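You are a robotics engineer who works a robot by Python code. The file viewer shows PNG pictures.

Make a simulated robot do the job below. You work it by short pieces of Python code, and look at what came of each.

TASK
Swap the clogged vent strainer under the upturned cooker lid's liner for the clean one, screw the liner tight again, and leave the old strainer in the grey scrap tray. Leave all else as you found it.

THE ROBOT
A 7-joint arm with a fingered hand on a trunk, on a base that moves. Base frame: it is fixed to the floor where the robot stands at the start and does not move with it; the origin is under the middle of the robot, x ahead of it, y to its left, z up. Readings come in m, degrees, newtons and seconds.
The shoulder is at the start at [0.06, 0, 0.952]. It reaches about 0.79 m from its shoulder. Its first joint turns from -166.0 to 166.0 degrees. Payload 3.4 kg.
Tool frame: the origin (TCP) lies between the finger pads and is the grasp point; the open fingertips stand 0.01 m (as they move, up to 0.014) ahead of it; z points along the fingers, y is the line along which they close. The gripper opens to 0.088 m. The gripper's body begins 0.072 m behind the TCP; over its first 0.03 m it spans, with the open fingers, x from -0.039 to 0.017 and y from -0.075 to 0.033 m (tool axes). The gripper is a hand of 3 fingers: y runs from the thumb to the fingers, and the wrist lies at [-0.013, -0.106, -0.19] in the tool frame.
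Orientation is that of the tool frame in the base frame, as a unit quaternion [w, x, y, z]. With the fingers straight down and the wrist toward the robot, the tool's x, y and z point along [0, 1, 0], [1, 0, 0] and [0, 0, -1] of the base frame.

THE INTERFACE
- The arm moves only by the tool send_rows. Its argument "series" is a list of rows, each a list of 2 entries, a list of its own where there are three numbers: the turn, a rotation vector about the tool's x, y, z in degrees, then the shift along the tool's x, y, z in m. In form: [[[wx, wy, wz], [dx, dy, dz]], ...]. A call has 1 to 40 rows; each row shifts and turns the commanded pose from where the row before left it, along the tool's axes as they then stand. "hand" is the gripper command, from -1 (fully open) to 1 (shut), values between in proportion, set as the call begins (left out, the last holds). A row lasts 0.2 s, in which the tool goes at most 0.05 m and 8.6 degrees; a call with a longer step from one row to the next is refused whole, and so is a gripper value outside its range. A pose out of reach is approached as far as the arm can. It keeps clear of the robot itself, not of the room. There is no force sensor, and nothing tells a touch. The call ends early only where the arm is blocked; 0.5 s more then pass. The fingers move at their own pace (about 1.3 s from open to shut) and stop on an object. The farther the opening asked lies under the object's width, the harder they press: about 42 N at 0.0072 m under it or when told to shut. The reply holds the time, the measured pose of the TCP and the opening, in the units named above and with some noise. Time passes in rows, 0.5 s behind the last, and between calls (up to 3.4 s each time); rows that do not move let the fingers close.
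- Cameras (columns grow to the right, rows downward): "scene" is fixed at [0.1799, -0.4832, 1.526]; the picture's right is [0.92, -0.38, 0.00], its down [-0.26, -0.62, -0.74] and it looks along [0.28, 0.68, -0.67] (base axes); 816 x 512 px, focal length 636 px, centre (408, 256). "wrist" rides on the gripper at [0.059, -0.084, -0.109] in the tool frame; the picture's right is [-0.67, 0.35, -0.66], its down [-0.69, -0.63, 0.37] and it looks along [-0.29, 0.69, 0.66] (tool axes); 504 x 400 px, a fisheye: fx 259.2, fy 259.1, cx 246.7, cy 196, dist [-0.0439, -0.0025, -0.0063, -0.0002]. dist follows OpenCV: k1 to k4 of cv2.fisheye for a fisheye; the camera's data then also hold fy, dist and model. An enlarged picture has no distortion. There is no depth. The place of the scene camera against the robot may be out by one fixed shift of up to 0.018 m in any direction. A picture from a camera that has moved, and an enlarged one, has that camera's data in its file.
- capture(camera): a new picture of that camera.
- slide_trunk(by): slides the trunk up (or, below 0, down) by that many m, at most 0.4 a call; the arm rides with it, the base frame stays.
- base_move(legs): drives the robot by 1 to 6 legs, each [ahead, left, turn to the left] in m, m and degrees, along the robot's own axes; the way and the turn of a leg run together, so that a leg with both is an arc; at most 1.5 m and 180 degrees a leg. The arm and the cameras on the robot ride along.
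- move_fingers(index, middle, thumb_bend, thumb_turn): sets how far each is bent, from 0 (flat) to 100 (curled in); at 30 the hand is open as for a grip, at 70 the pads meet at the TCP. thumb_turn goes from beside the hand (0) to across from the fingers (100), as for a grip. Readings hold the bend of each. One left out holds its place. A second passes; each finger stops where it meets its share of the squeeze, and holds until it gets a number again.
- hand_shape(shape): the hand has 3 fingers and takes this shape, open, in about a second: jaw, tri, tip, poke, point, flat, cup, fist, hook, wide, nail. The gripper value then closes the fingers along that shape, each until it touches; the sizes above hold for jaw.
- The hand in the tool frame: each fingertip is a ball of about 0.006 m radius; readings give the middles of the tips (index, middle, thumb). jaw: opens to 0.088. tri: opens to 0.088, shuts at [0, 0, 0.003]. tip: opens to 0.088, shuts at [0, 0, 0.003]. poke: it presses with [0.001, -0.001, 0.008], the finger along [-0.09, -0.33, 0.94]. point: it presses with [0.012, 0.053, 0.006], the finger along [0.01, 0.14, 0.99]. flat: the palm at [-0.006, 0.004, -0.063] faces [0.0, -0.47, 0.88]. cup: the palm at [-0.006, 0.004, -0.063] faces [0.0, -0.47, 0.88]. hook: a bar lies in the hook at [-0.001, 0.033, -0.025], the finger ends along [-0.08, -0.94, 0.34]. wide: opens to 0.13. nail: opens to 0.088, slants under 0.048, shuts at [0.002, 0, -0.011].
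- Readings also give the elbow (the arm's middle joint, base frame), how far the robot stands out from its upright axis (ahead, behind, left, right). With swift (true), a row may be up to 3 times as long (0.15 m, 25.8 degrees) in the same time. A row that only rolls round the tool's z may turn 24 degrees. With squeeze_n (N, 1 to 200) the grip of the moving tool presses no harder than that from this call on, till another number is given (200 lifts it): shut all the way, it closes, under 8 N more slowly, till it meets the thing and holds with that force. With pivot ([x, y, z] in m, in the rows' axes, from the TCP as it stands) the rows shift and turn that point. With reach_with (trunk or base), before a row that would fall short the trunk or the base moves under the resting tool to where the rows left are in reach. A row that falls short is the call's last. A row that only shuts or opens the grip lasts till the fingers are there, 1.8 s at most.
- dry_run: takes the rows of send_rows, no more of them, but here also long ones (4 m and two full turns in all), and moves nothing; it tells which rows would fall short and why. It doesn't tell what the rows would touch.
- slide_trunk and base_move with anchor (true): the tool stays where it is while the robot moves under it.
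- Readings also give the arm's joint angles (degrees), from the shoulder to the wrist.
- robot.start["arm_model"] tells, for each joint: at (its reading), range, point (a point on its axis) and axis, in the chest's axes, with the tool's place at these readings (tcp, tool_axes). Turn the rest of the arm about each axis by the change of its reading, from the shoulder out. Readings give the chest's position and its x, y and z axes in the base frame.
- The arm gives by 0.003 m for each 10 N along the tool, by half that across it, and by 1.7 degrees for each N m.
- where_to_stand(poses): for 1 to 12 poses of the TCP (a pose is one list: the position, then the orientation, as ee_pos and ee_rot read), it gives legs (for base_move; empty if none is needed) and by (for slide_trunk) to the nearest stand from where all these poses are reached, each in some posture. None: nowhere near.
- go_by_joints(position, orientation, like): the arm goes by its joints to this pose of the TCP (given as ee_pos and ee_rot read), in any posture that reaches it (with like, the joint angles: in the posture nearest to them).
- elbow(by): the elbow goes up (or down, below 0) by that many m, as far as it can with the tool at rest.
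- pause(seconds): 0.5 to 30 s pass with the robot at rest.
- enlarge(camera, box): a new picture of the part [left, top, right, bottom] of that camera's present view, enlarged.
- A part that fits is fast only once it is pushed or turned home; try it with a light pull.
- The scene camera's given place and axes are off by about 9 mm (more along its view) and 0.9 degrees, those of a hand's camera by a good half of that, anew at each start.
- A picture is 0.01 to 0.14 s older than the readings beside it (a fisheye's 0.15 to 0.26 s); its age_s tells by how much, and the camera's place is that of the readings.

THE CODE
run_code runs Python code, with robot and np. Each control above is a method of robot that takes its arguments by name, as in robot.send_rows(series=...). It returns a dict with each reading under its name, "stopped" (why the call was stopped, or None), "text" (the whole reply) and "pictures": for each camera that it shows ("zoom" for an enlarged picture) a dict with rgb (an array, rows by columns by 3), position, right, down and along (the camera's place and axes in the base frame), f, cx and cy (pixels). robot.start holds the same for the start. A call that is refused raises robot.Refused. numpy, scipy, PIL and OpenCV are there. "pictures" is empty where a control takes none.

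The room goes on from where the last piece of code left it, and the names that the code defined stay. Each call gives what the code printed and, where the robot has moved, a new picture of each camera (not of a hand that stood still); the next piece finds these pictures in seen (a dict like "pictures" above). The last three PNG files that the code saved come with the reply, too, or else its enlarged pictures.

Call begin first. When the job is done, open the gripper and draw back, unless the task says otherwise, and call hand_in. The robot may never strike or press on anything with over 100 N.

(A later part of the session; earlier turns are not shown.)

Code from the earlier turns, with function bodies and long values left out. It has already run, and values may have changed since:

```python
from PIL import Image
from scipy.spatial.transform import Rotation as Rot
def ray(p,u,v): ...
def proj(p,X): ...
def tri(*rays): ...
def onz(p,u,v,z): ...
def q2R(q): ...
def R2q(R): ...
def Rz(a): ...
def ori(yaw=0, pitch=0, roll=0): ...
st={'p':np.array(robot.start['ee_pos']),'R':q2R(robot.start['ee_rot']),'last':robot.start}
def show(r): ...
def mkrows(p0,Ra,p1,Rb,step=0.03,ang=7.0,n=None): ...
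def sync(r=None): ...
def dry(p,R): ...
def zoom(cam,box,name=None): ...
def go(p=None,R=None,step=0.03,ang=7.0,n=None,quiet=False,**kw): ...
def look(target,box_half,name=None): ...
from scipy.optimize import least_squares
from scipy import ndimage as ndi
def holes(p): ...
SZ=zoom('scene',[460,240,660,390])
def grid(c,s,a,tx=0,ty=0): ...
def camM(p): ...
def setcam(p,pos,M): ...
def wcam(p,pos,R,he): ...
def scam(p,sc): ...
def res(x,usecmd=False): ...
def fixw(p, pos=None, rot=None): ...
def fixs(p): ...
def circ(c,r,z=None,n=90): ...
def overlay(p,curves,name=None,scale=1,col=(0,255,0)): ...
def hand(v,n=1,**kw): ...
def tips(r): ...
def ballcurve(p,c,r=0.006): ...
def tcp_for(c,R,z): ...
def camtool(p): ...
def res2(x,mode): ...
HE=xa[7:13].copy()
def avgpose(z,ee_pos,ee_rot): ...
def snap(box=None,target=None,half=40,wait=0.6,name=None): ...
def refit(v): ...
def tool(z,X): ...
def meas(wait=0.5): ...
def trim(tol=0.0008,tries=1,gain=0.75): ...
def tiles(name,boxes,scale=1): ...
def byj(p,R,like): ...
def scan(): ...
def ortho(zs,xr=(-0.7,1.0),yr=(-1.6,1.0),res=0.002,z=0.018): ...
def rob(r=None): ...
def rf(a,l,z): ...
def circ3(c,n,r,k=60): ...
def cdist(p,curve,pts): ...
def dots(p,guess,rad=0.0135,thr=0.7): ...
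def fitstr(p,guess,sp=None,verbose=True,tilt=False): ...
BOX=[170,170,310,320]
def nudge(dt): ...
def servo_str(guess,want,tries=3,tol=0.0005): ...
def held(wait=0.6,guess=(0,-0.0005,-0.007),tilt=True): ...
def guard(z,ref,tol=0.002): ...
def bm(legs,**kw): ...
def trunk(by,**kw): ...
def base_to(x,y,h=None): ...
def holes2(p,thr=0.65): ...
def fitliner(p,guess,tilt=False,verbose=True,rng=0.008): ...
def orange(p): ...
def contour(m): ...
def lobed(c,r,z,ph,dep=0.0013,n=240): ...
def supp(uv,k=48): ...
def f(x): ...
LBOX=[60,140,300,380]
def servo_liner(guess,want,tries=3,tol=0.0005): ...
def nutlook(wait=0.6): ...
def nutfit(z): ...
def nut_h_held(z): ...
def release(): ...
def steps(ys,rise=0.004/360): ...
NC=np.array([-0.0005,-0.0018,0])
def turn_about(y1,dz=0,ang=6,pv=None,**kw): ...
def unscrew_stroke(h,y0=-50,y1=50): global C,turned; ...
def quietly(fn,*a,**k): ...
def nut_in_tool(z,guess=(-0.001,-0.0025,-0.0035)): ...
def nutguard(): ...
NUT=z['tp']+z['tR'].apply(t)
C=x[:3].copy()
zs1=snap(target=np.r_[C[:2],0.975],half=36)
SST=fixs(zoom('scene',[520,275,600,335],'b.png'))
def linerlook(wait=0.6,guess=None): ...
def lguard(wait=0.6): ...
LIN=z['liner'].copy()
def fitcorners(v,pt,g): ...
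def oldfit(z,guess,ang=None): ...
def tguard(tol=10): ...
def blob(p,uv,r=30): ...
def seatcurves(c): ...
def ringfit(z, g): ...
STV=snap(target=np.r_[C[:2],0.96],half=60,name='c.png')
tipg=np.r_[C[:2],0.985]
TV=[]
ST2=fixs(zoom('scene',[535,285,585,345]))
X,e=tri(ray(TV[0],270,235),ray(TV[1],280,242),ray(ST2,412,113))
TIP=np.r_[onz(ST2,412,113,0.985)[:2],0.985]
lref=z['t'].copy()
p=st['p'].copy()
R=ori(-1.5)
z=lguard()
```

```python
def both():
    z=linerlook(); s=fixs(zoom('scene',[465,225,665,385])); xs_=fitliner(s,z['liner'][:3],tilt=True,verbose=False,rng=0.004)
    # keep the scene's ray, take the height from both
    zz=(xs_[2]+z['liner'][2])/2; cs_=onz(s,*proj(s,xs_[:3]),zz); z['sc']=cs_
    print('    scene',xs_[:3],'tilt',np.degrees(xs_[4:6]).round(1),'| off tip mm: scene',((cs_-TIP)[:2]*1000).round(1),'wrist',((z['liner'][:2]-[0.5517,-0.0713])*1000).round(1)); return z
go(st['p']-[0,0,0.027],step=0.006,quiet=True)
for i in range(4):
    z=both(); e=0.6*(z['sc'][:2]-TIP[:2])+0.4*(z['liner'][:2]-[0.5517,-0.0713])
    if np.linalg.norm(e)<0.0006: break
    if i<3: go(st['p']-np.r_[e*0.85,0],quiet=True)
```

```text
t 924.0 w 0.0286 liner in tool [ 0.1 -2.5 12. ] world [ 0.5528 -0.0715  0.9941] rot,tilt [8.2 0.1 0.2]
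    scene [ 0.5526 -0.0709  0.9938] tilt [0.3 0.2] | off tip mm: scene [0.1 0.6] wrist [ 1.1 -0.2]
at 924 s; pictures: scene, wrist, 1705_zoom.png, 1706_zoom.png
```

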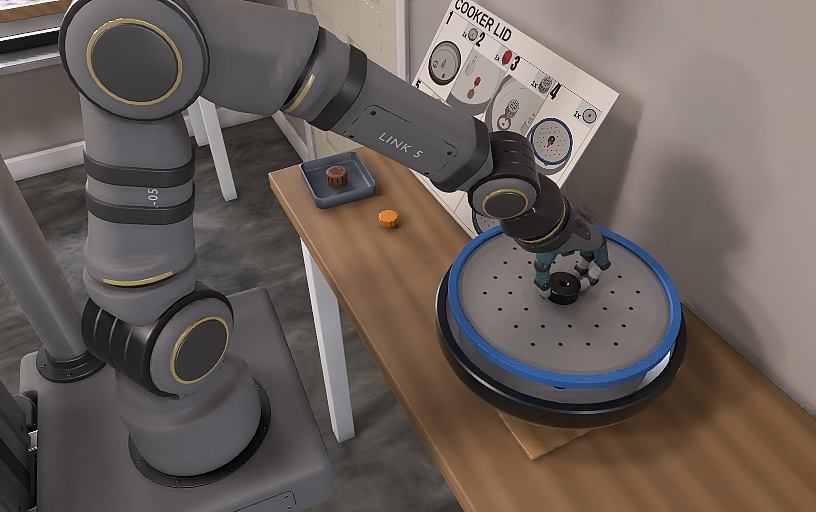

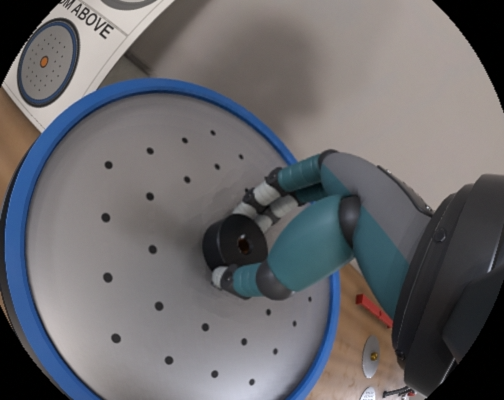

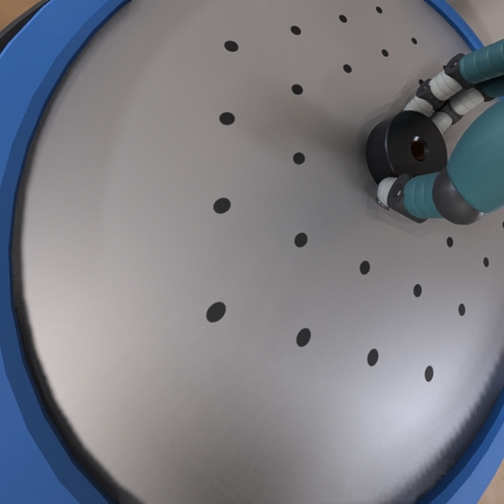

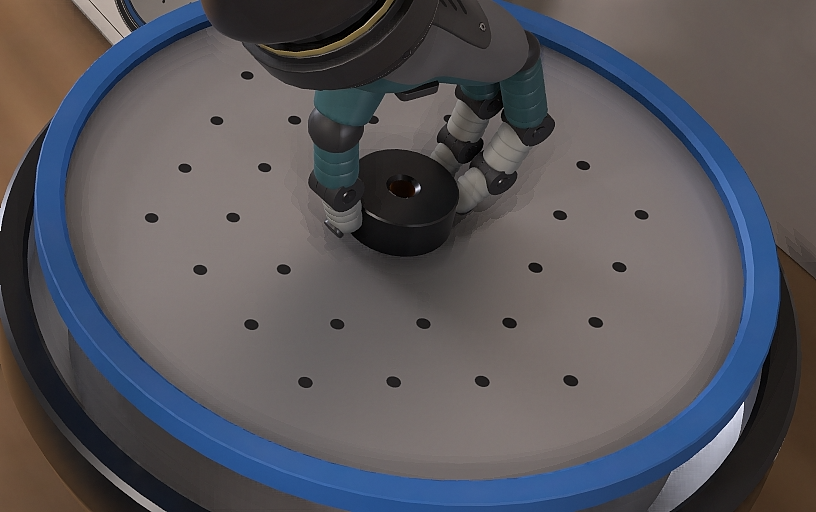

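```python
zprev=z['sc'][2]
for dz in (0.004,0.004,0.004,0.004,0.006,0.006,0.005,0.004):
    go(st['p']-[0,0,dz],step=0.002,quiet=True); z=both()
    lag=dz-(zprev-z['sc'][2]); zprev=z['sc'][2]
    if lag>0.002 or abs(z['t'][2]-0.012)>0.001 or np.abs(np.degrees(z['liner'][4:6])).max()>2: print('lag',lag); break
zoom('scene',[500,260,620,350],'b.png');
```

```text
t 925.4 w 0.0287 liner in tool [ 0.4 -2.6 12.2] world [ 0.5518 -0.071   0.9903] rot,tilt [6.8 0.7 0.2]
    scene [ 0.5524 -0.0705  0.9897] tilt [0.7 0.3] | off tip mm: scene [-0.   0.9] wrist [0.1 0.3]
t 927.0 w 0.0278 liner in tool [ 0.6 -2.4 12.2] world [ 0.5524 -0.071   0.9856] rot,tilt [6.3 0.3 0.2]
    scene [ 0.5526 -0.0705  0.986 ] tilt [0.2 0.3] | off tip mm: scene [0.4 1.2] wrist [0.7 0.3]
t 928.5 w 0.0287 liner in tool [-0.1 -2.3 12.1] world [ 0.5517 -0.0701  0.9817] rot,tilt [ 7.  -1.1  0.1]
    scene [ 0.5525 -0.0703  0.9814] tilt [-1.   0.2] | off tip mm: scene [0.1 1.1] wrist [-0.   1.2]
t 929.8 w 0.0287 liner in tool [ 0.1 -2.2 12.2] world [ 0.5518 -0.0714  0.9789] rot,tilt [ 7.  -0.6  0.1]
    scene [ 0.5521 -0.0708  0.9785] tilt [-0.5  0.2] | off tip mm: scene [-0.4  0.6] wrist [ 0.1 -0.1]
t 931.3 w 0.0286 liner in tool [ 0.5 -2.4 12.2] world [ 0.5522 -0.0704  0.9709] rot,tilt [ 5.1 -0.3  0.5]
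    scene [ 0.5526 -0.0707  0.9712] tilt [-0.2  0.5] | off tip mm: scene [0.3 1. ] wrist [0.5 0.9]
t 932.9 w 0.0286 liner in tool [ 0.5 -2.4 12.2] world [ 0.5521 -0.0709  0.967 ] rot,tilt [ 7.3 -0.3  0.6]
    scene [ 0.5528 -0.0709  0.9665] tilt [-0.1  0.6] | off tip mm: scene [0.3 0.5] wrist [0.4 0.4]
t 934.5 w 0.0286 liner in tool [ 0.3 -2.4 12.1] world [ 0.5516 -0.0711  0.9611] rot,tilt [ 7.5 -0.8  0.5]
    scene [ 0.5523 -0.0708  0.9613] tilt [-0.7  0.6] | off tip mm: scene [0.  0.9] wrist [-0.1  0.2]
t 936.1 w 0.0289 liner in tool [ 0.4 -2.5 12.1] world [ 0.5518 -0.0704  0.9569] rot,tilt [ 6.4 -0.2  0.3]
    scene [ 0.5526 -0.0706  0.9573] tilt [-0.2  0.3] | off tip mm: scene [0.5 1.1] wrist [0.1 0.9]
at 936 s; pictures: scene, wrist, b.png
```

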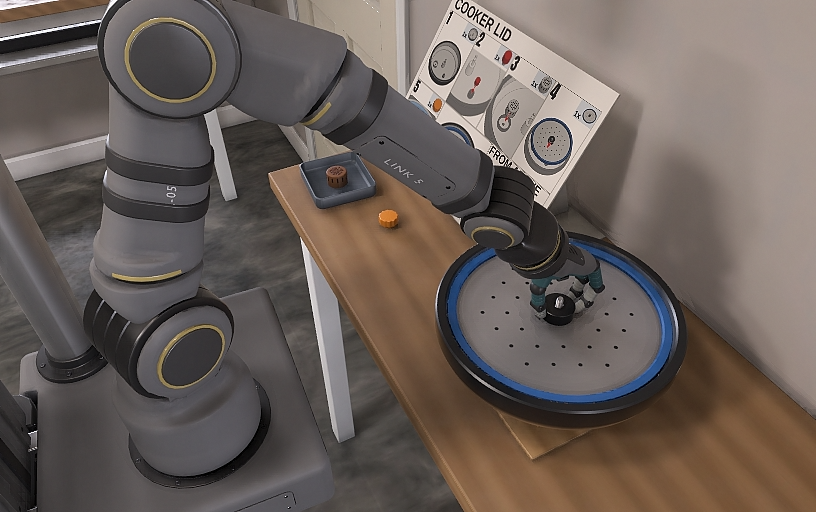

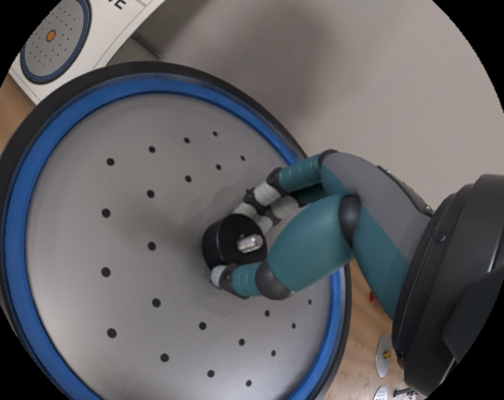

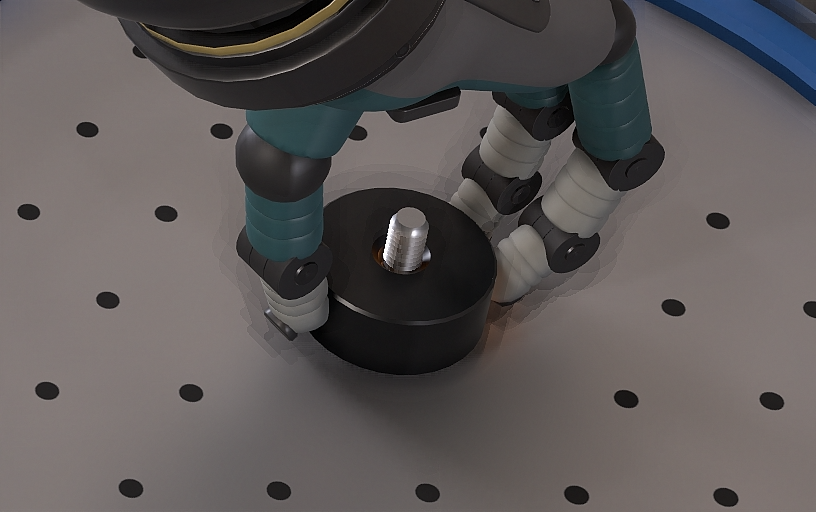

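```python
go(st['p']-[0,0,0.0025],step=0.002,quiet=True); z=both()
hand(-0.5,n=2); z=both()
go(st['p']+[0,0,0.04],step=0.012,quiet=True)
R=ori(0); go(np.r_[C[:2],0.985]-R.apply([0.02,0.04,0.05]),R,quiet=True)
z=snap(target=C,half=110); x=fitliner(z,C,tilt=True); C=x[:3].copy()
zs2=snap(target=np.r_[C[:2],0.975],half=36)
SST2=fixs(zoom('scene',[520,275,600,335]))
Image.fromarray(np.hstack([zs1['rgb'],zs2['rgb']])).save('a.png')
Image.fromarray(np.hstack([SST['rgb'][:,150:700],SST2['rgb'][:,150:700]])).save('b.png')
s=fixs(zoom('scene',[465,225,665,385])); fitliner(s,C,tilt=True); fitliner(fixs(SZ),C,tilt=True);
```

```text
t 937.4 w 0.0282 liner in tool [ 0.3 -2.4 12.2] world [ 0.5519 -0.0706  0.9557] rot,tilt [ 7.4 -0.1  0.2]
    scene [ 0.5526 -0.0705  0.9548] tilt [-0.   0.2] | off tip mm: scene [-0.   0.7] wrist [0.2 0.7]
hand -0.5 w 0.0674 bend [40.0, 40.0, 39.0, 99.0] tips [[0.0083, 0.0389, 0.0029], [-0.0086, 0.0384, 0.0039], [-0.0004, -0.0397, 0.003]] pos [0.5541, -0.0702, 0.9673] None
t 939.6 w 0.0669 liner in tool [-0.2 -2.  12. ] world [ 0.5519 -0.0702  0.9554] rot,tilt [ 7.4 -0.  -0.1]
    scene [ 0.5526 -0.0705  0.9548] tilt [ 0.1 -0. ] | off tip mm: scene [0.1 0.8] wrist [0.2 1.1]
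liner n 28 c [ 0.5515 -0.0702  0.9549] rot,tilt [7.53 0.06 0.01] rms 0.09
liner n 26 c [ 0.5526 -0.0706  0.9548] rot,tilt [ 7.52  0.06 -0.06] rms 0.09
liner n 30 c [ 0.5525 -0.0687  0.9548] rot,tilt [ 5.17  0.04 -0.05] rms 0.08
at 943 s; pictures: scene, wrist, a.png, b.png
```

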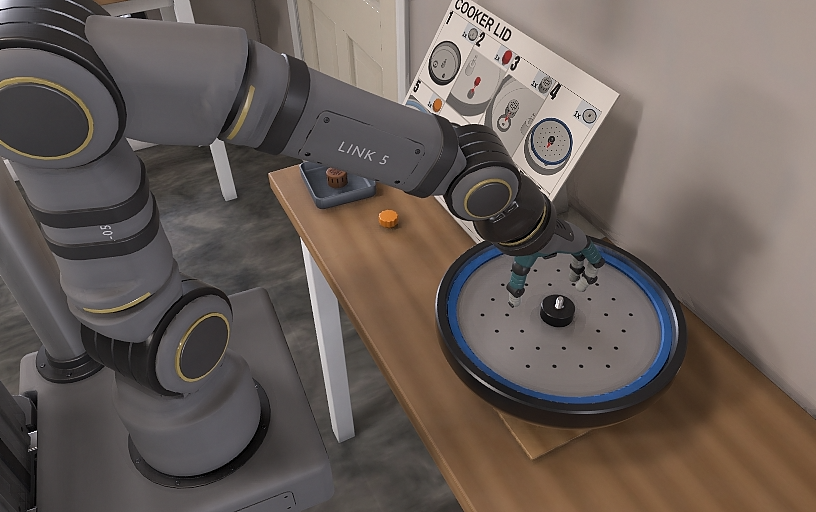

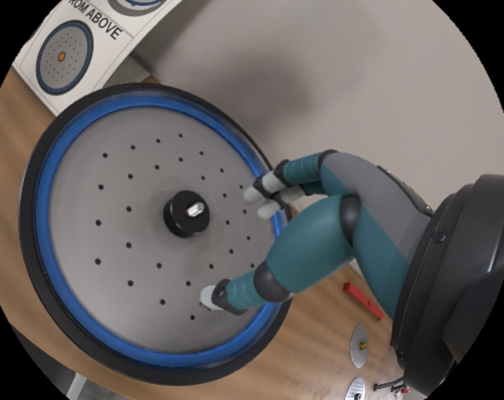

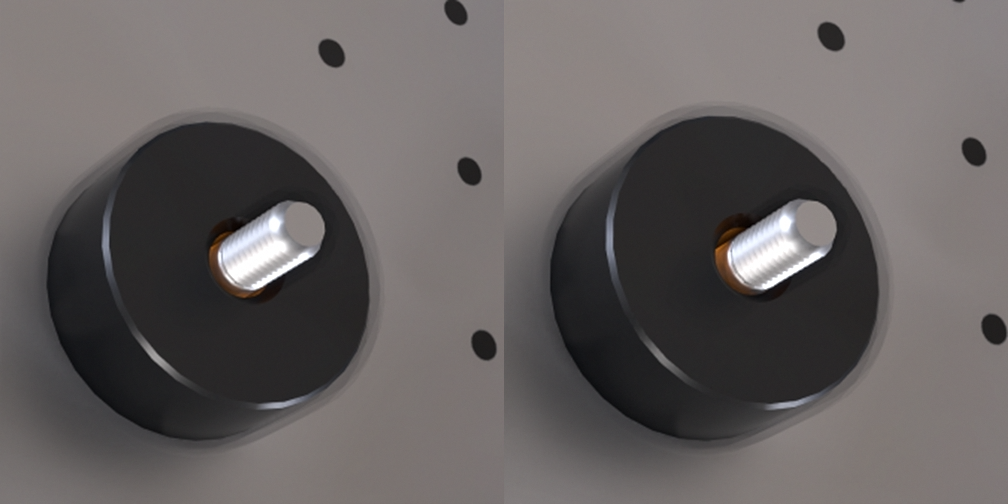

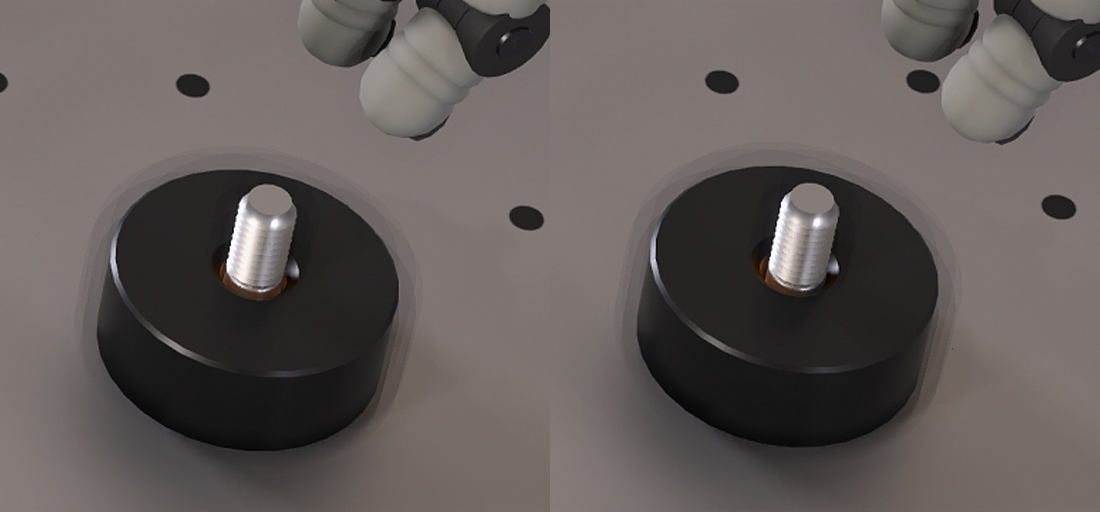

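```python
TIP=np.r_[onz(SST2,*[407+0,199],0.985)[:2],0.985] if False else TIP
print('tip now',onz(SST2,814-550+150,198.5,0.985),onz(zs2,817-504,224,0.985),'liner',C)
hand(-0.35)
go([0.50,0.08,1.06],ori(25),quiet=True)
go([NUT[0],NUT[1],1.05],ori(35),quiet=True); print(st['last']['joint angles'])
trunk(-0.135)
go([NUT[0]+0.001,NUT[1]+0.001,0.895],ori(35),step=0.01,quiet=True); trim()
def nut_on(z,ztop):
    cn=contour(orange(z)); sp=supp(cn); k=list(range(20,48))+[0,1]
    def f(x): return (supp(proj(z,np.r_[circ(x,0.0156,ztop),circ(x,0.0156,ztop-0.0114)]))-sp)[k]
    s=least_squares(f,z['tp'][:2],x_scale=0.001,loss='soft_l1'); X=np.r_[s.x,ztop]; print('nut',X,'in tool',(tool(z,X)*1000).round(2),'rms',np.sqrt(np.mean(s.fun**2)).round(2)); return X
z=snap(BOX); nut_on(z,0.8787)
p=st['p'].copy();p[2]=0.8757; go(p,step=0.006,quiet=True); trim()
z=snap(BOX,name='a.png'); X=nut_on(z,0.8787); nut_in_tool(z)
```

```text
tip now [ 0.5526 -0.0716  0.985 ] [ 0.5514 -0.0708  0.985 ] liner [ 0.5515 -0.0702  0.9549]
hand -0.35 w 0.0612 bend [43.0, 43.0, 42.0, 99.0] tips [[0.0075, 0.0346, 0.0046], [-0.0067, 0.0355, 0.0028], [0.0004, -0.0367, 0.0028]] pos [0.5134, -0.0928, 1.0354] None
[-58.6, 7.3, -15.9, 110.2, -8.8, 26.3, 16.5]
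trunk [0.0642, -0.0487, 0.9609] tcp [0.4573, 0.2766, 0.9132] None
at [0.4615 0.2782 0.8945] err mm [ 1.   0.1 -0.5] rot [-0.13  0.18 -0.11] J [-62.4, 10.0, -20.4, 110.8, -6.4, 23.6, 14.8] w 0.0619
nut [0.4595 0.2778 0.8787] in tool [ 0.71 -1.86 15.81] rms 0.65
at [0.4603 0.2778 0.8753] err mm [-0.2 -0.3 -0.4] rot [-0.09  0.22 -0.17] J [-62.3, 11.6, -20.2, 112.8, -6.5, 20.0, 15.5] w 0.0619
nut [0.4609 0.278  0.8787] in tool [-0.14  0.56 -3.44] rms 0.69
nut top in tool mm [ 0.06  0.19 -3.88] rms 0.68 w 0.0619
at 957 s; pictures: scene, wrist, a.png
```

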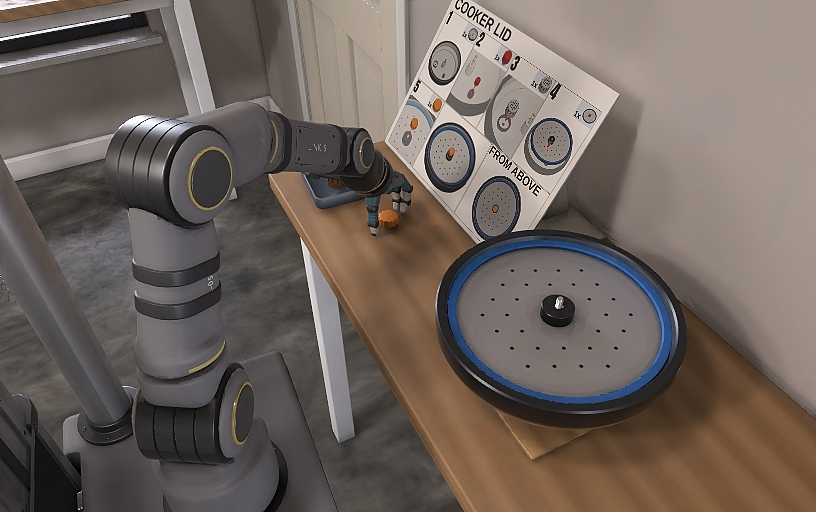

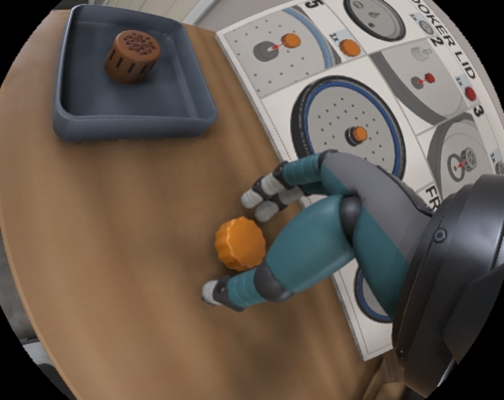

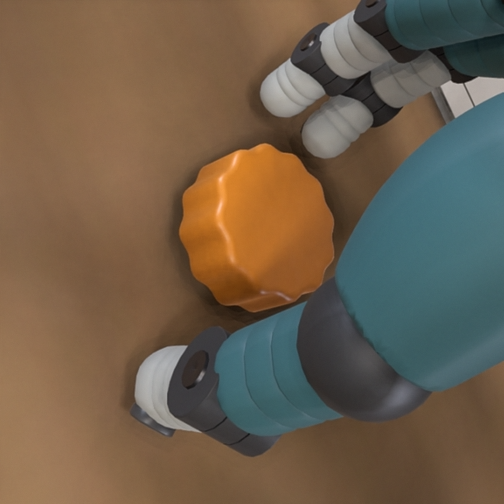

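```python
nudge([0,0.001,-0.0003]); z0=snap(BOX); nut_in_tool(z0)
hand(0.47,n=3,squeeze_n=7); za=snap(BOX,wait=4); nut_in_tool(za)
go(st['p']+[0,0,0.01],step=0.004,quiet=True); zb=snap(BOX); nut_in_tool(zb)
zc=snap(BOX,wait=4); nref=nut_in_tool(zc); print(zc['r']['fingertips'])
Image.fromarray(np.hstack([za['rgb'],zb['rgb'],zc['rgb']])).save('a.png'); zoom('scene',[365,190,415,235],'b.png');
```

```text
nut top in tool mm [-0.17 -0.71 -3.22] rms 0.58 w 0.0619
hand 0.47 w 0.0251 bend [60.0, 59.0, 58.0, 100.0] tips [[0.0066, 0.0167, 0.0026], [-0.0066, 0.0187, 0.0028], [0.0006, -0.0199, 0.0015]] pos [0.4602, 0.2783, 0.8766] None
nut top in tool mm [-3.21  3.76  1.55] rms 3.29 w 0.0251
nut top in tool mm [-1.24  0.19 -2.99] rms 0.72 w 0.0257
nut top in tool mm [-1.25  0.2  -2.98] rms 0.72 w 0.0257
[[0.0066, 0.0167, 0.0026], [-0.007, 0.019, 0.0034], [0.0008, -0.0209, 0.0025]]
at 969 s; pictures: scene, wrist, a.png, b.png
```

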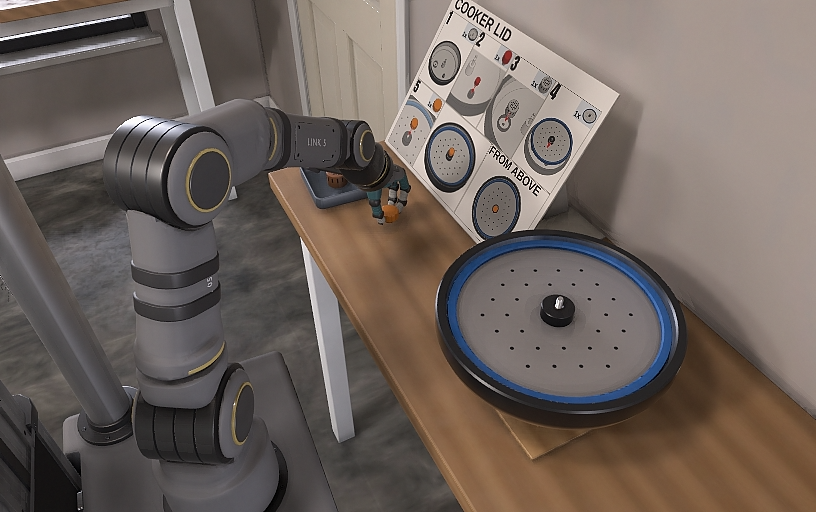

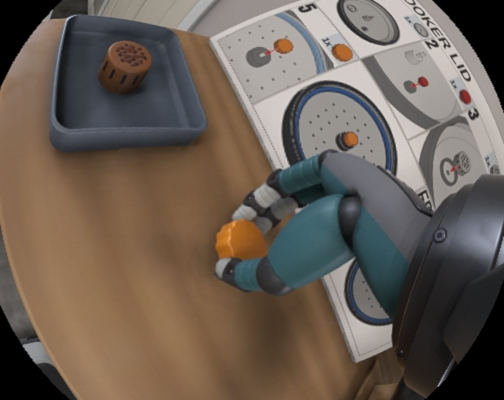

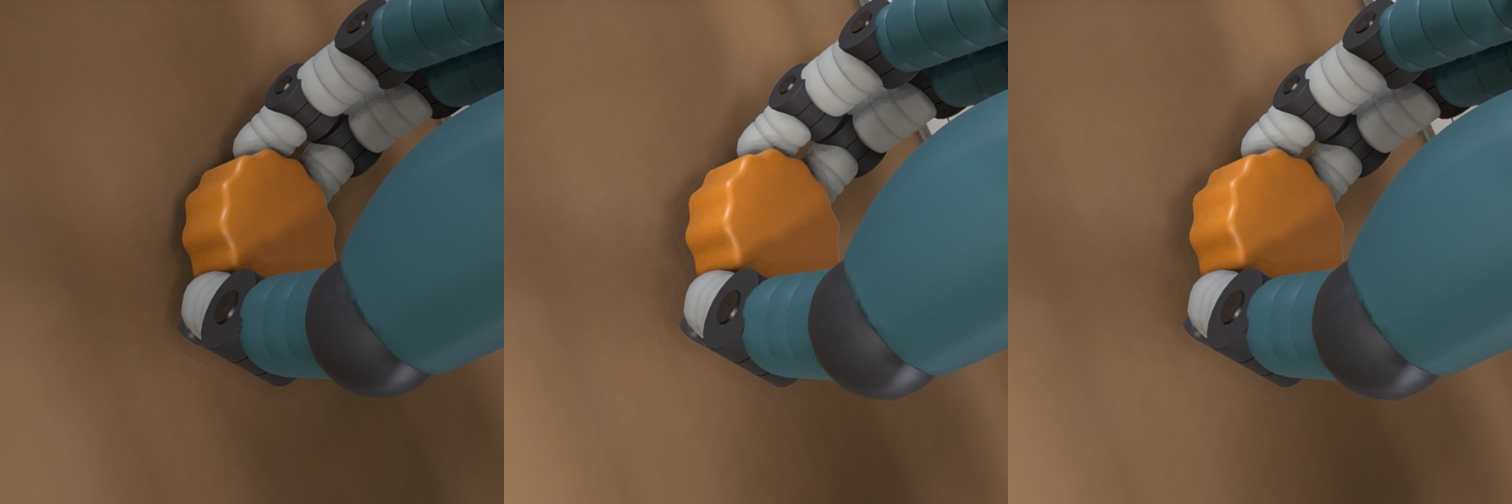

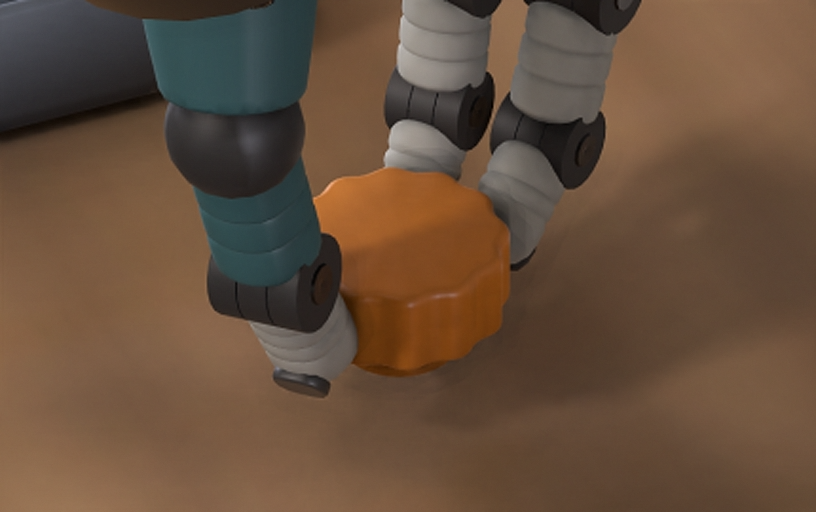

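```python
def nutguard(tol=0.006):
    z=snap(BOX); t=nut_in_tool(z)
    if z['r']['gripper_width']<0.02: raise RuntimeError('nut moved')
    return z,t
trunk(0.135); nutguard()
go([0.50,0.10,1.04],ori(20),step=0.012,quiet=True); nutguard()
R=ori(0); TIP=np.array([0.552,-0.0712,0.985])
go(np.r_[(TIP-R.apply([-0.001,0,0]))[:2],1.04],R,step=0.012,quiet=True); nutguard()
go(np.r_[st['p'][:2],1.008],R,step=0.008,quiet=True); trim(); z,t=nutguard(); print(st['last']['joint angles'])
ZA=z; SA=fixs(zoom('scene',[530,265,600,325],'b.png')); Image.fromarray(z['rgb']).save('a.png')
```

```text
trunk [0.0643, -0.0494, 1.0954] tcp [0.4613, 0.2793, 1.0199] None
nut top in tool mm [-1.54 -0.23 -2.88] rms 0.8 w 0.0246
nut top in tool mm [-4.02  5.89  5.33] rms 8.22 w 0.0254
nut top in tool mm [-1.94  0.44 -1.54] rms 1.4 w 0.0254
at [ 0.5528 -0.0694  1.0091] err mm [0.8 0.8 1.1] rot [-0.07 -0.24  0.05] J [-35.4, 5.4, -44.2, 121.9, 24.4, 18.9, -26.8] w 0.0245
nut top in tool mm [-1.14 -0.44 -3.03] rms 1.52 w 0.0245
[-35.4, 5.4, -44.2, 121.9, 24.4, 18.9, -26.8]
at 984 s; pictures: scene, wrist, b.png, a.png
```

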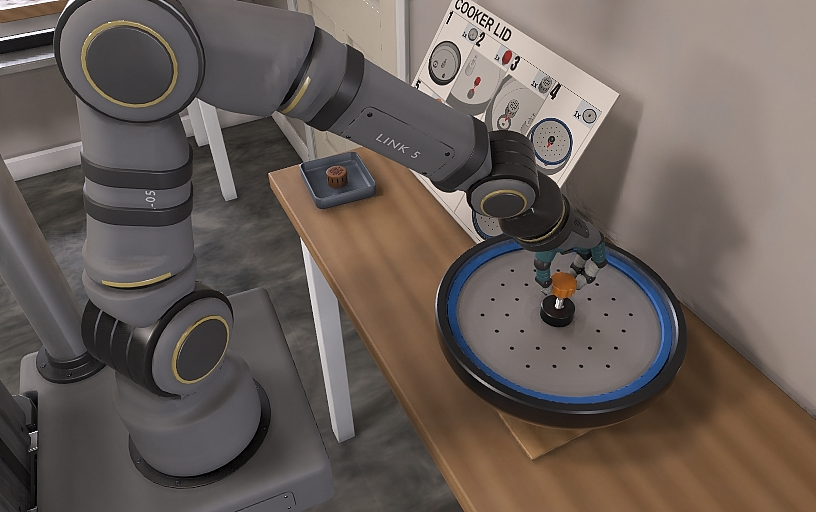

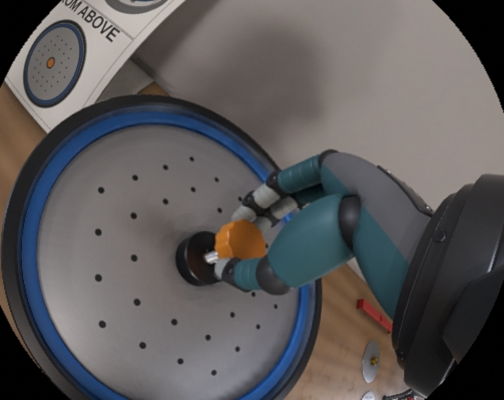

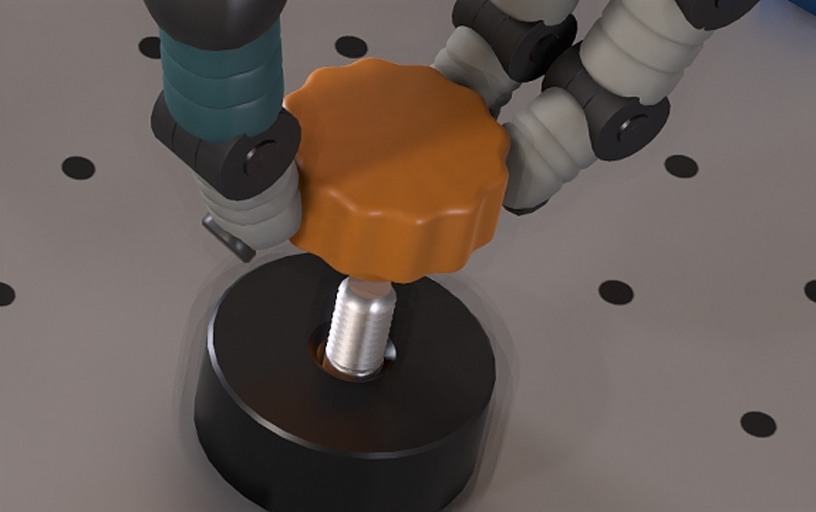

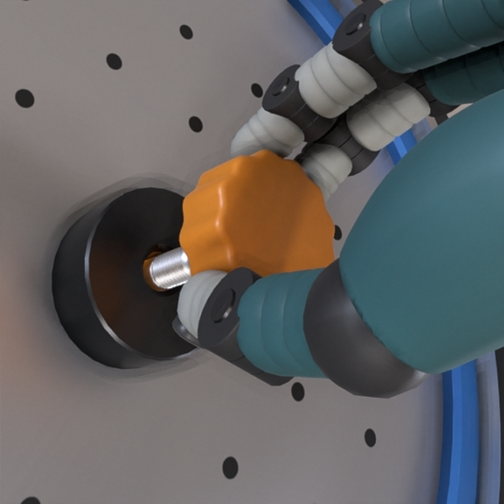

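```python
CREF=np.array([0.5526,-0.0706,0.9548]); STUD=np.array([0.5526,-0.0715,0.985])
def orange2(p):
    a=p['rgb'].astype(float); m=(a[...,0]>85)&(a[...,0]>1.35*a[...,1])&(a[...,1]>1.7*a[...,2])
    m=ndi.binary_opening(m,iterations=2); lab,n=ndi.label(m); k=np.argmax(np.bincount(lab.ravel())[1:])+1; return ndi.binary_fill_holes(lab==k)
def nutpose(save=True,tiltw=20):
    z=snap(BOX); zl=wcam(zoom('wrist',LBOX),z['tp'],z['tR'],HE); xl=fitliner(zl,CREF,verbose=False,rng=0.004)
    s=fixs(zoom('scene',[530,265,600,325])); sl=fixs(zoom('scene',[465,225,665,385])); xs_=fitliner(sl,CREF,verbose=False,rng=0.004)
    zc=dict(z); zc['position']=z['position']+(CREF-xl[:3]); sc=dict(s); sc['position']=s['position']+(CREF-xs_[:3])
    spw=supp(contour(orange2(zc))); sps=supp(contour(orange2(sc))); kw=list(range(21,48))+[0,1]; ks=list(range(30,48))+list(range(0,10))+list(range(15,19))
    def curves(x):
        n=Rot.from_rotvec([x[3],x[4],0]).apply([0,0,1]); return np.r_[circ3(x[:3],n,0.0156),circ3(x[:3]-n*0.0114,n,0.0156)]
    def f(x): return np.r_[(supp(proj(zc,curves(x)))-spw)[kw],(supp(proj(sc,curves(x)))-sps)[ks]/1.5,x[3:5]*tiltw]
    r=least_squares(f,np.r_[z['tp']+[0,0,0.003],0,0],x_scale=[.001,.001,.001,.01,.01],loss='soft_l1'); x=r.x
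    n=Rot.from_rotvec([x[3],x[4],0]).apply([0,0,1]); bot=x[:3]-n*0.0193
    print('nut top over plate',round((x[2]-CREF[2])*1000,2),'top off stud',((x[:2]-STUD[:2])*1000).round(2),'bottom off',((bot[:2]-STUD[:2])*1000).round(2),'tilt',np.degrees(x[3:5]).round(1),'rms',np.sqrt(np.mean(r.fun**2)).round(2),'w',z['r']['gripper_width'],'liner',xs_[:3],np.degrees(xs_[3]).round(1))
    if save:
        c=curves(x); Image.fromarray(np.hstack([overlay(zc,[c[:60],c[60:]]),overlay(sc,[c[:60],c[60:],STUD])[:504,100:700]])).save('a.png')
    return x,bot,z
x,bot,z=nutpose()
```

```text
nut top over plate 56.76 top off stud [-0.2   1.43] bottom off [-0.12  1.54] tilt [ 0.3 -0.2] rms 0.76 w 0.0245 liner [ 0.5524 -0.0707  0.9551] 7.5
at 985 s; pictures: scene, wrist, a.png
```

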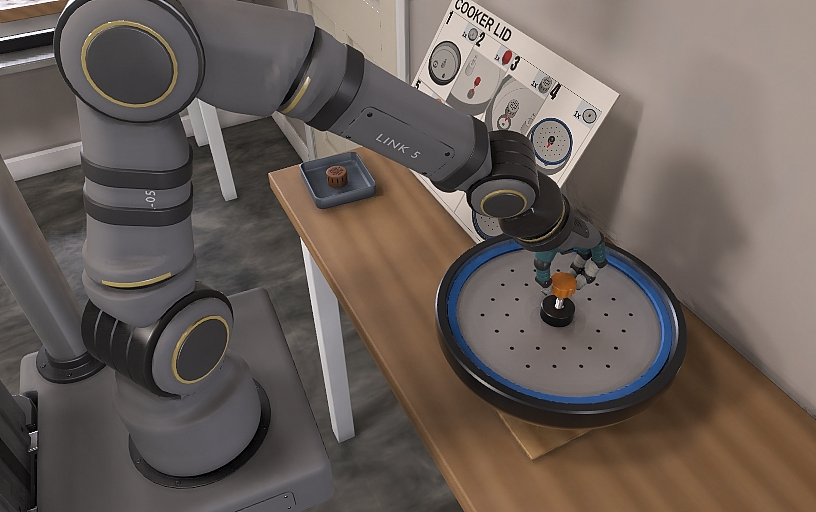

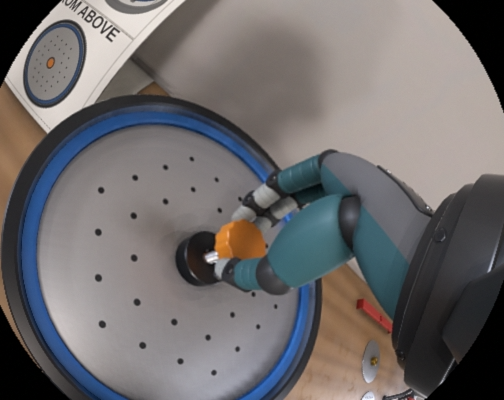

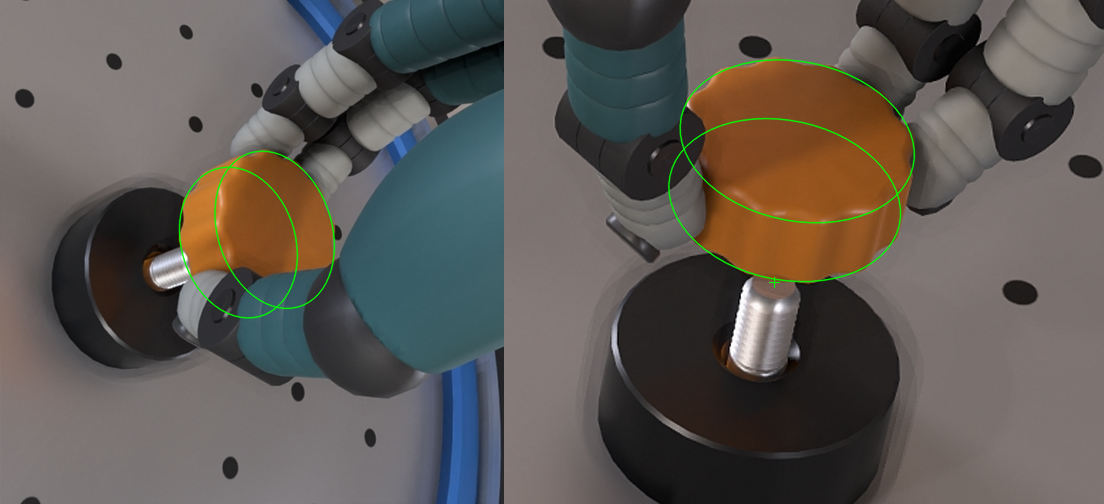

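```python
go(st['p']-np.r_[(bot-STUD)[:2],0.005],step=0.003,quiet=True); x,bot,z=nutpose()
for i in range(3):
    e=(bot-STUD)[:2]
    if np.linalg.norm(e)<0.0005: break
    go(st['p']-np.r_[e*0.85,0],quiet=True); x,bot,z=nutpose()
for i in range(6):
    h=x[2]-CREF[2]; dz=min(0.003,h-0.0392)
    if dz<0.0005: break
    go(st['p']-[0,0,dz],step=0.0015,quiet=True); x,bot,z=nutpose()
    if (h-(x[2]-CREF[2]))<dz-0.0015 or np.abs(np.degrees(x[3:5])).max()>4: print('lags'); break
```

```text
nut top over plate 51.21 top off stud [0.02 0.03] bottom off [0.09 0.13] tilt [ 0.3 -0.2] rms 0.74 w 0.0245 liner [ 0.5525 -0.0707  0.955 ] 7.5
nut top over plate 48.67 top off stud [-0.29  0.67] bottom off [-0.19  0.89] tilt [ 0.7 -0.3] rms 0.78 w 0.0245 liner [ 0.5525 -0.0707  0.955 ] 7.5
nut top over plate 46.11 top off stud [-0.1  -0.06] bottom off [-0.01  0.19] tilt [ 0.8 -0.3] rms 0.81 w 0.0245 liner [ 0.5525 -0.0707  0.955 ] 7.5
nut top over plate 42.54 top off stud [ 0.13 -0.09] bottom off [0.24 0.09] tilt [ 0.5 -0.3] rms 0.77 w 0.0245 liner [ 0.5524 -0.0708  0.9551] 7.5
nut top over plate 39.42 top off stud [-0.02  0.36] bottom off [0.37 0.43] tilt [ 0.2 -1.2] rms 0.73 w 0.0236 liner [ 0.5525 -0.0707  0.955 ] 7.5
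at 992 s; pictures: scene, wrist, a.png
```

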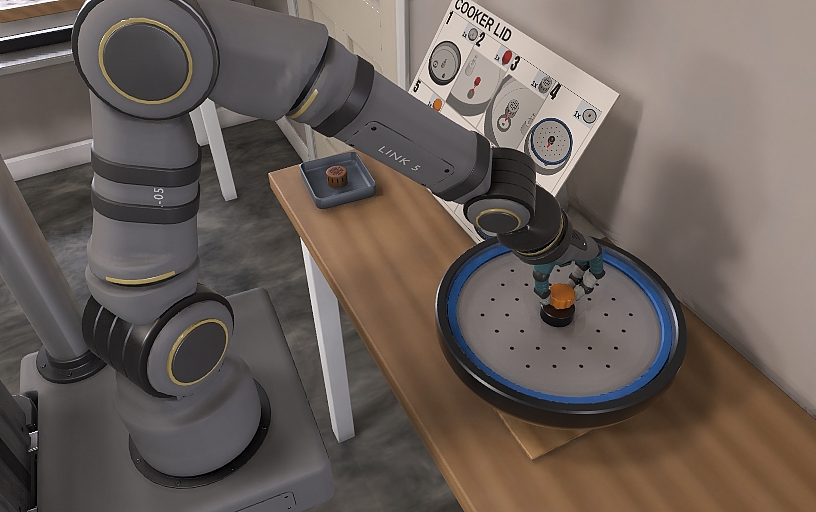

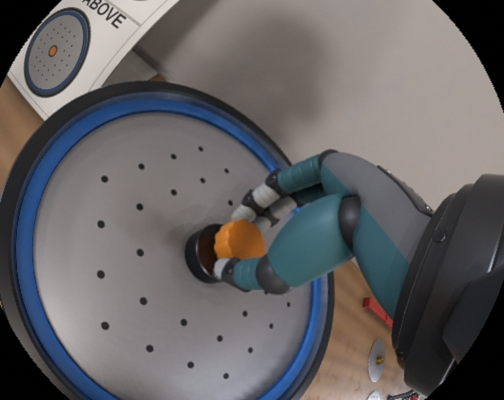

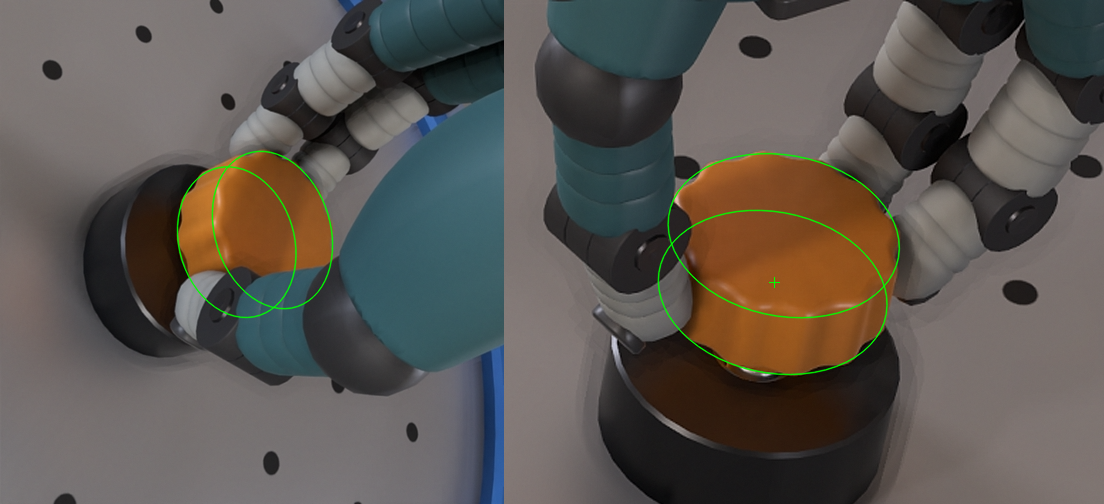

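```python
hand(0.75,n=3,squeeze_n=20); robot.pause(seconds=1)
go(st['p']-[0,0,0.0008],quiet=True); x,bot,z=nutpose()
C=CREF.copy()
turn_about(-50,dz=-0.0003,ang=4,pv=np.array([-0.001,-0.001,0])); x,bot,z=nutpose()
hand(-0.35,n=2); x,bot,z=nutpose(); z=nutlook(); h,ph=nutfit(z)
```

```text
hand 0.75 w 0.0201 bend [62.0, 60.0, 59.0, 100.0] tips [[0.0085, 0.0144, 0.0029], [-0.0069, 0.0175, 0.003], [0.0012, -0.0193, 0.0032]] pos [0.553, -0.0704, 0.9913] None
nut top over plate 39.39 top off stud [0.06 0.33] bottom off [0.27 0.42] tilt [ 0.3 -0.6] rms 0.82 w 0.0196 liner [ 0.5525 -0.0707  0.9551] 7.5
nut top over plate 34.35 top off stud [-0.21 -0.22] bottom off [7.78 9.78] tilt [ 32.5 -25.9] rms 5.17 w 0.0197 liner [ 0.5524 -0.0709  0.9552] 7.5
hand -0.35 w 0.0617 bend [43.0, 43.0, 41.0, 99.0] tips [[0.007, 0.0353, 0.0029], [-0.0074, 0.0362, 0.0035], [-0.0002, -0.0368, 0.0023]] pos [0.5527, -0.0731, 0.99] None
nut top over plate 38.54 top off stud [ 0.02 -0.06] bottom off [0.73 2.08] tilt [ 6.4 -2.1] rms 3.12 w 0.0617 liner [ 0.5524 -0.0709  0.9553] 7.5
t 1002.1 yaw [-50.   -0.1   0.3] w 0.0617 [43.0, 43.0, 41.0, 99.0] liner in tool [ 0.8 -2.6 36. ] world [ 0.5527 -0.071   0.955 ] rot,tilt [ 7.4  0.  -0. ]
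nut top over plate mm 39.7 phase 22.7 amp 1.59 rms 3.37
at 1002 s; pictures: scene, wrist, a.png
```

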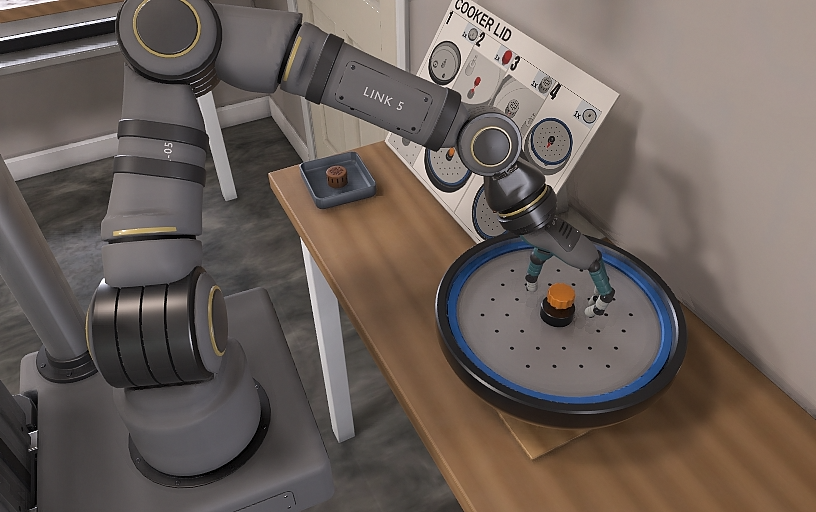

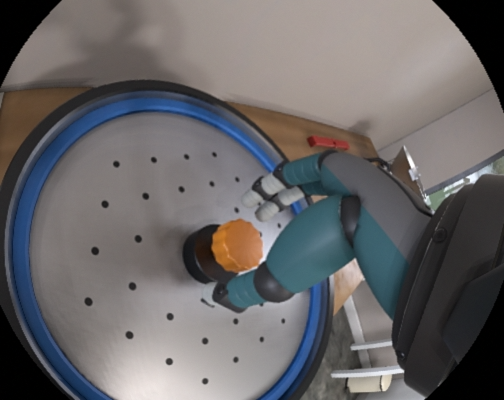

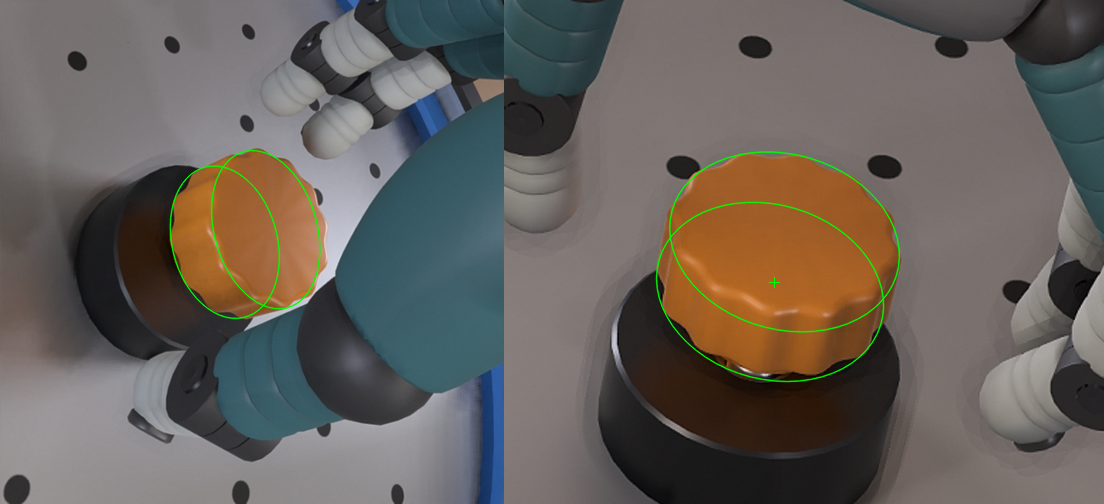

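```python
def scene_nut(s=None,sl=None):
    s=s or fixs(zoom('scene',[530,270,595,325])); sl=sl or fixs(zoom('scene',[465,225,665,385]))
    xs_=fitliner(sl,C,verbose=False,rng=0.006); c=onz(sl,*proj(sl,xs_[:3]),0.9548)
    cn=contour(orange2(s)); sp=supp(cn); side=np.array(s['right']); 
    def f(x):
        cc=c+x[0]*side; return supp(proj(s,np.r_[circ(cc,0.0156,c[2]+x[1]),circ(cc,0.0156,c[2]+x[1]-0.0114)]))-sp
    r=least_squares(f,[0,0.036],x_scale=0.001,loss='soft_l1'); h=r.x[1]
    X=np.array([onz(s,u,v,c[2]+h) for u,v in cn])-c-r.x[0]*side; rr=np.hypot(X[:,0],X[:,1]); an=np.arctan2(X[:,1],X[:,0])
    d=(c-s['position'])[:2]; k=(X[:,:2]@d/np.linalg.norm(d)/rr>0.3)
    A=np.c_[np.ones(k.sum()),np.cos(an[k]),np.sin(an[k]),np.cos(12*an[k]),np.sin(12*an[k])]; co=np.linalg.lstsq(A,rr[k],rcond=None)[0]
    ph=np.degrees(np.arctan2(co[4],co[3]))/12%30
    print('scene: nut h',round(h*1000,2),'side',round(r.x[0]*1000,2),'phase',round(ph,1),'rms',np.sqrt(np.mean(r.fun**2)).round(2),'liner',c,'rot',np.degrees(xs_[3]).round(2)); return h,ph,np.degrees(xs_[3]),c
print('original:'); scene_nut(fixs(SZ),fixs(SZ))
hs,ph,lr,c=scene_nut(); tl=[(50,hs,ph)]; tight=50
SOFF=np.array([0,-0.0007,0])
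def screw_stroke(h,y0=50,y1=-50,sq=22,v=0.75):
    global tight,C
    turn_about(y0,ang=8)
    z,x=servo_liner(C,NC-st['R'].inv().apply(SOFF)+[0,0,h-0.0035],tries=2,tol=0.0006); C=np.r_[x[:2],0.955]
    hand(v,n=3,squeeze_n=sq); robot.pause(seconds=0.8)
    turn_about(y1,dz=-0.0006); tight+=y0-y1
    hand(-0.35,n=2); go(st['p']+[0,0,0.0003],quiet=True); robot.pause(seconds=0.5); print('J',st['last']['joint angles'],'elbow',st['last']['elbow'])
    return scene_nut()
h=0.0393
for k in range(2):
    hs,ph,lr,c=screw_stroke(h); tl.append((tight,hs,ph)); h=0.0393+(hs-tl[0][1])
```

```text
original:
scene: nut h 34.53 side 0.09 phase 20.2 rms 1.05 liner [ 0.5526 -0.0687  0.9548] rot 5.17
scene: nut h 38.74 side 0.5 phase 19.4 rms 2.13 liner [ 0.5527 -0.0705  0.9548] rot 7.53
liner in tool mm [-0.44 -0.13 35.27] world [ 0.5517 -0.0706  0.9536] rot 7.34
liner in tool mm [ 0.09 -1.9  34.85] world [ 0.552  -0.0701  0.9551] rot 7.38
liner in tool mm [-0.03 -1.07 36.6 ] world [ 0.5509 -0.0702  0.9538] rot 7.4
hand 0.75 w 0.0209 bend [63.0, 61.0, 57.0, 100.0] tips [[0.0068, 0.0142, 0.0034], [-0.0083, 0.0155, 0.0034], [0.0014, -0.0194, 0.0016]] pos [0.5526, -0.0705, 0.9911] None
hand -0.35 w 0.0587 bend [43.0, 43.0, 44.0, 99.0] tips [[0.0068, 0.0355, 0.003], [-0.0089, 0.0361, 0.0034], [-0.0003, -0.0361, 0.003]] pos [0.5532, -0.0739, 0.9897] None
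J [-72.3, 37.0, -79.1, 116.0, 13.2, 32.1, 45.4] elbow [0.204, 0.0995, 1.2966]
scene: nut h 38.41 side 0.52 phase 10.4 rms 1.6 liner [ 0.5524 -0.0713  0.9548] rot 7.59
liner in tool mm [ 0.03 -1.88 37.71] world [ 0.5516 -0.0716  0.9552] rot 7.47
liner in tool mm [ 0.48 -1.37 35.17] world [ 0.5513 -0.0718  0.9547] rot 7.55
hand 0.75 w 0.02 bend [61.0, 61.0, 60.0, 100.0] tips [[0.0083, 0.0142, 0.0028], [-0.0072, 0.0163, 0.0034], [-0.0013, -0.019, 0.003]] pos [0.5514, -0.0716, 0.9891] None
hand -0.35 w 0.0618 bend [43.0, 43.0, 42.0, 99.0] tips [[0.0072, 0.036, 0.0039], [-0.0064, 0.0352, 0.0025], [0.0003, -0.0365, 0.0037]] pos [0.5523, -0.0743, 0.9896] None
J [-70.5, 32.7, -75.6, 116.1, 3.8, 31.5, 52.6] elbow [0.2029, 0.0806, 1.306]
scene: nut h 38.06 side 0.53 phase 28.4 rms 1.53 liner [ 0.5524 -0.0712  0.9548] rot 7.1
at 1033 s; pictures: scene, wrist, 1934_zoom.png, 1941_zoom.png, 1942_zoom.png
```

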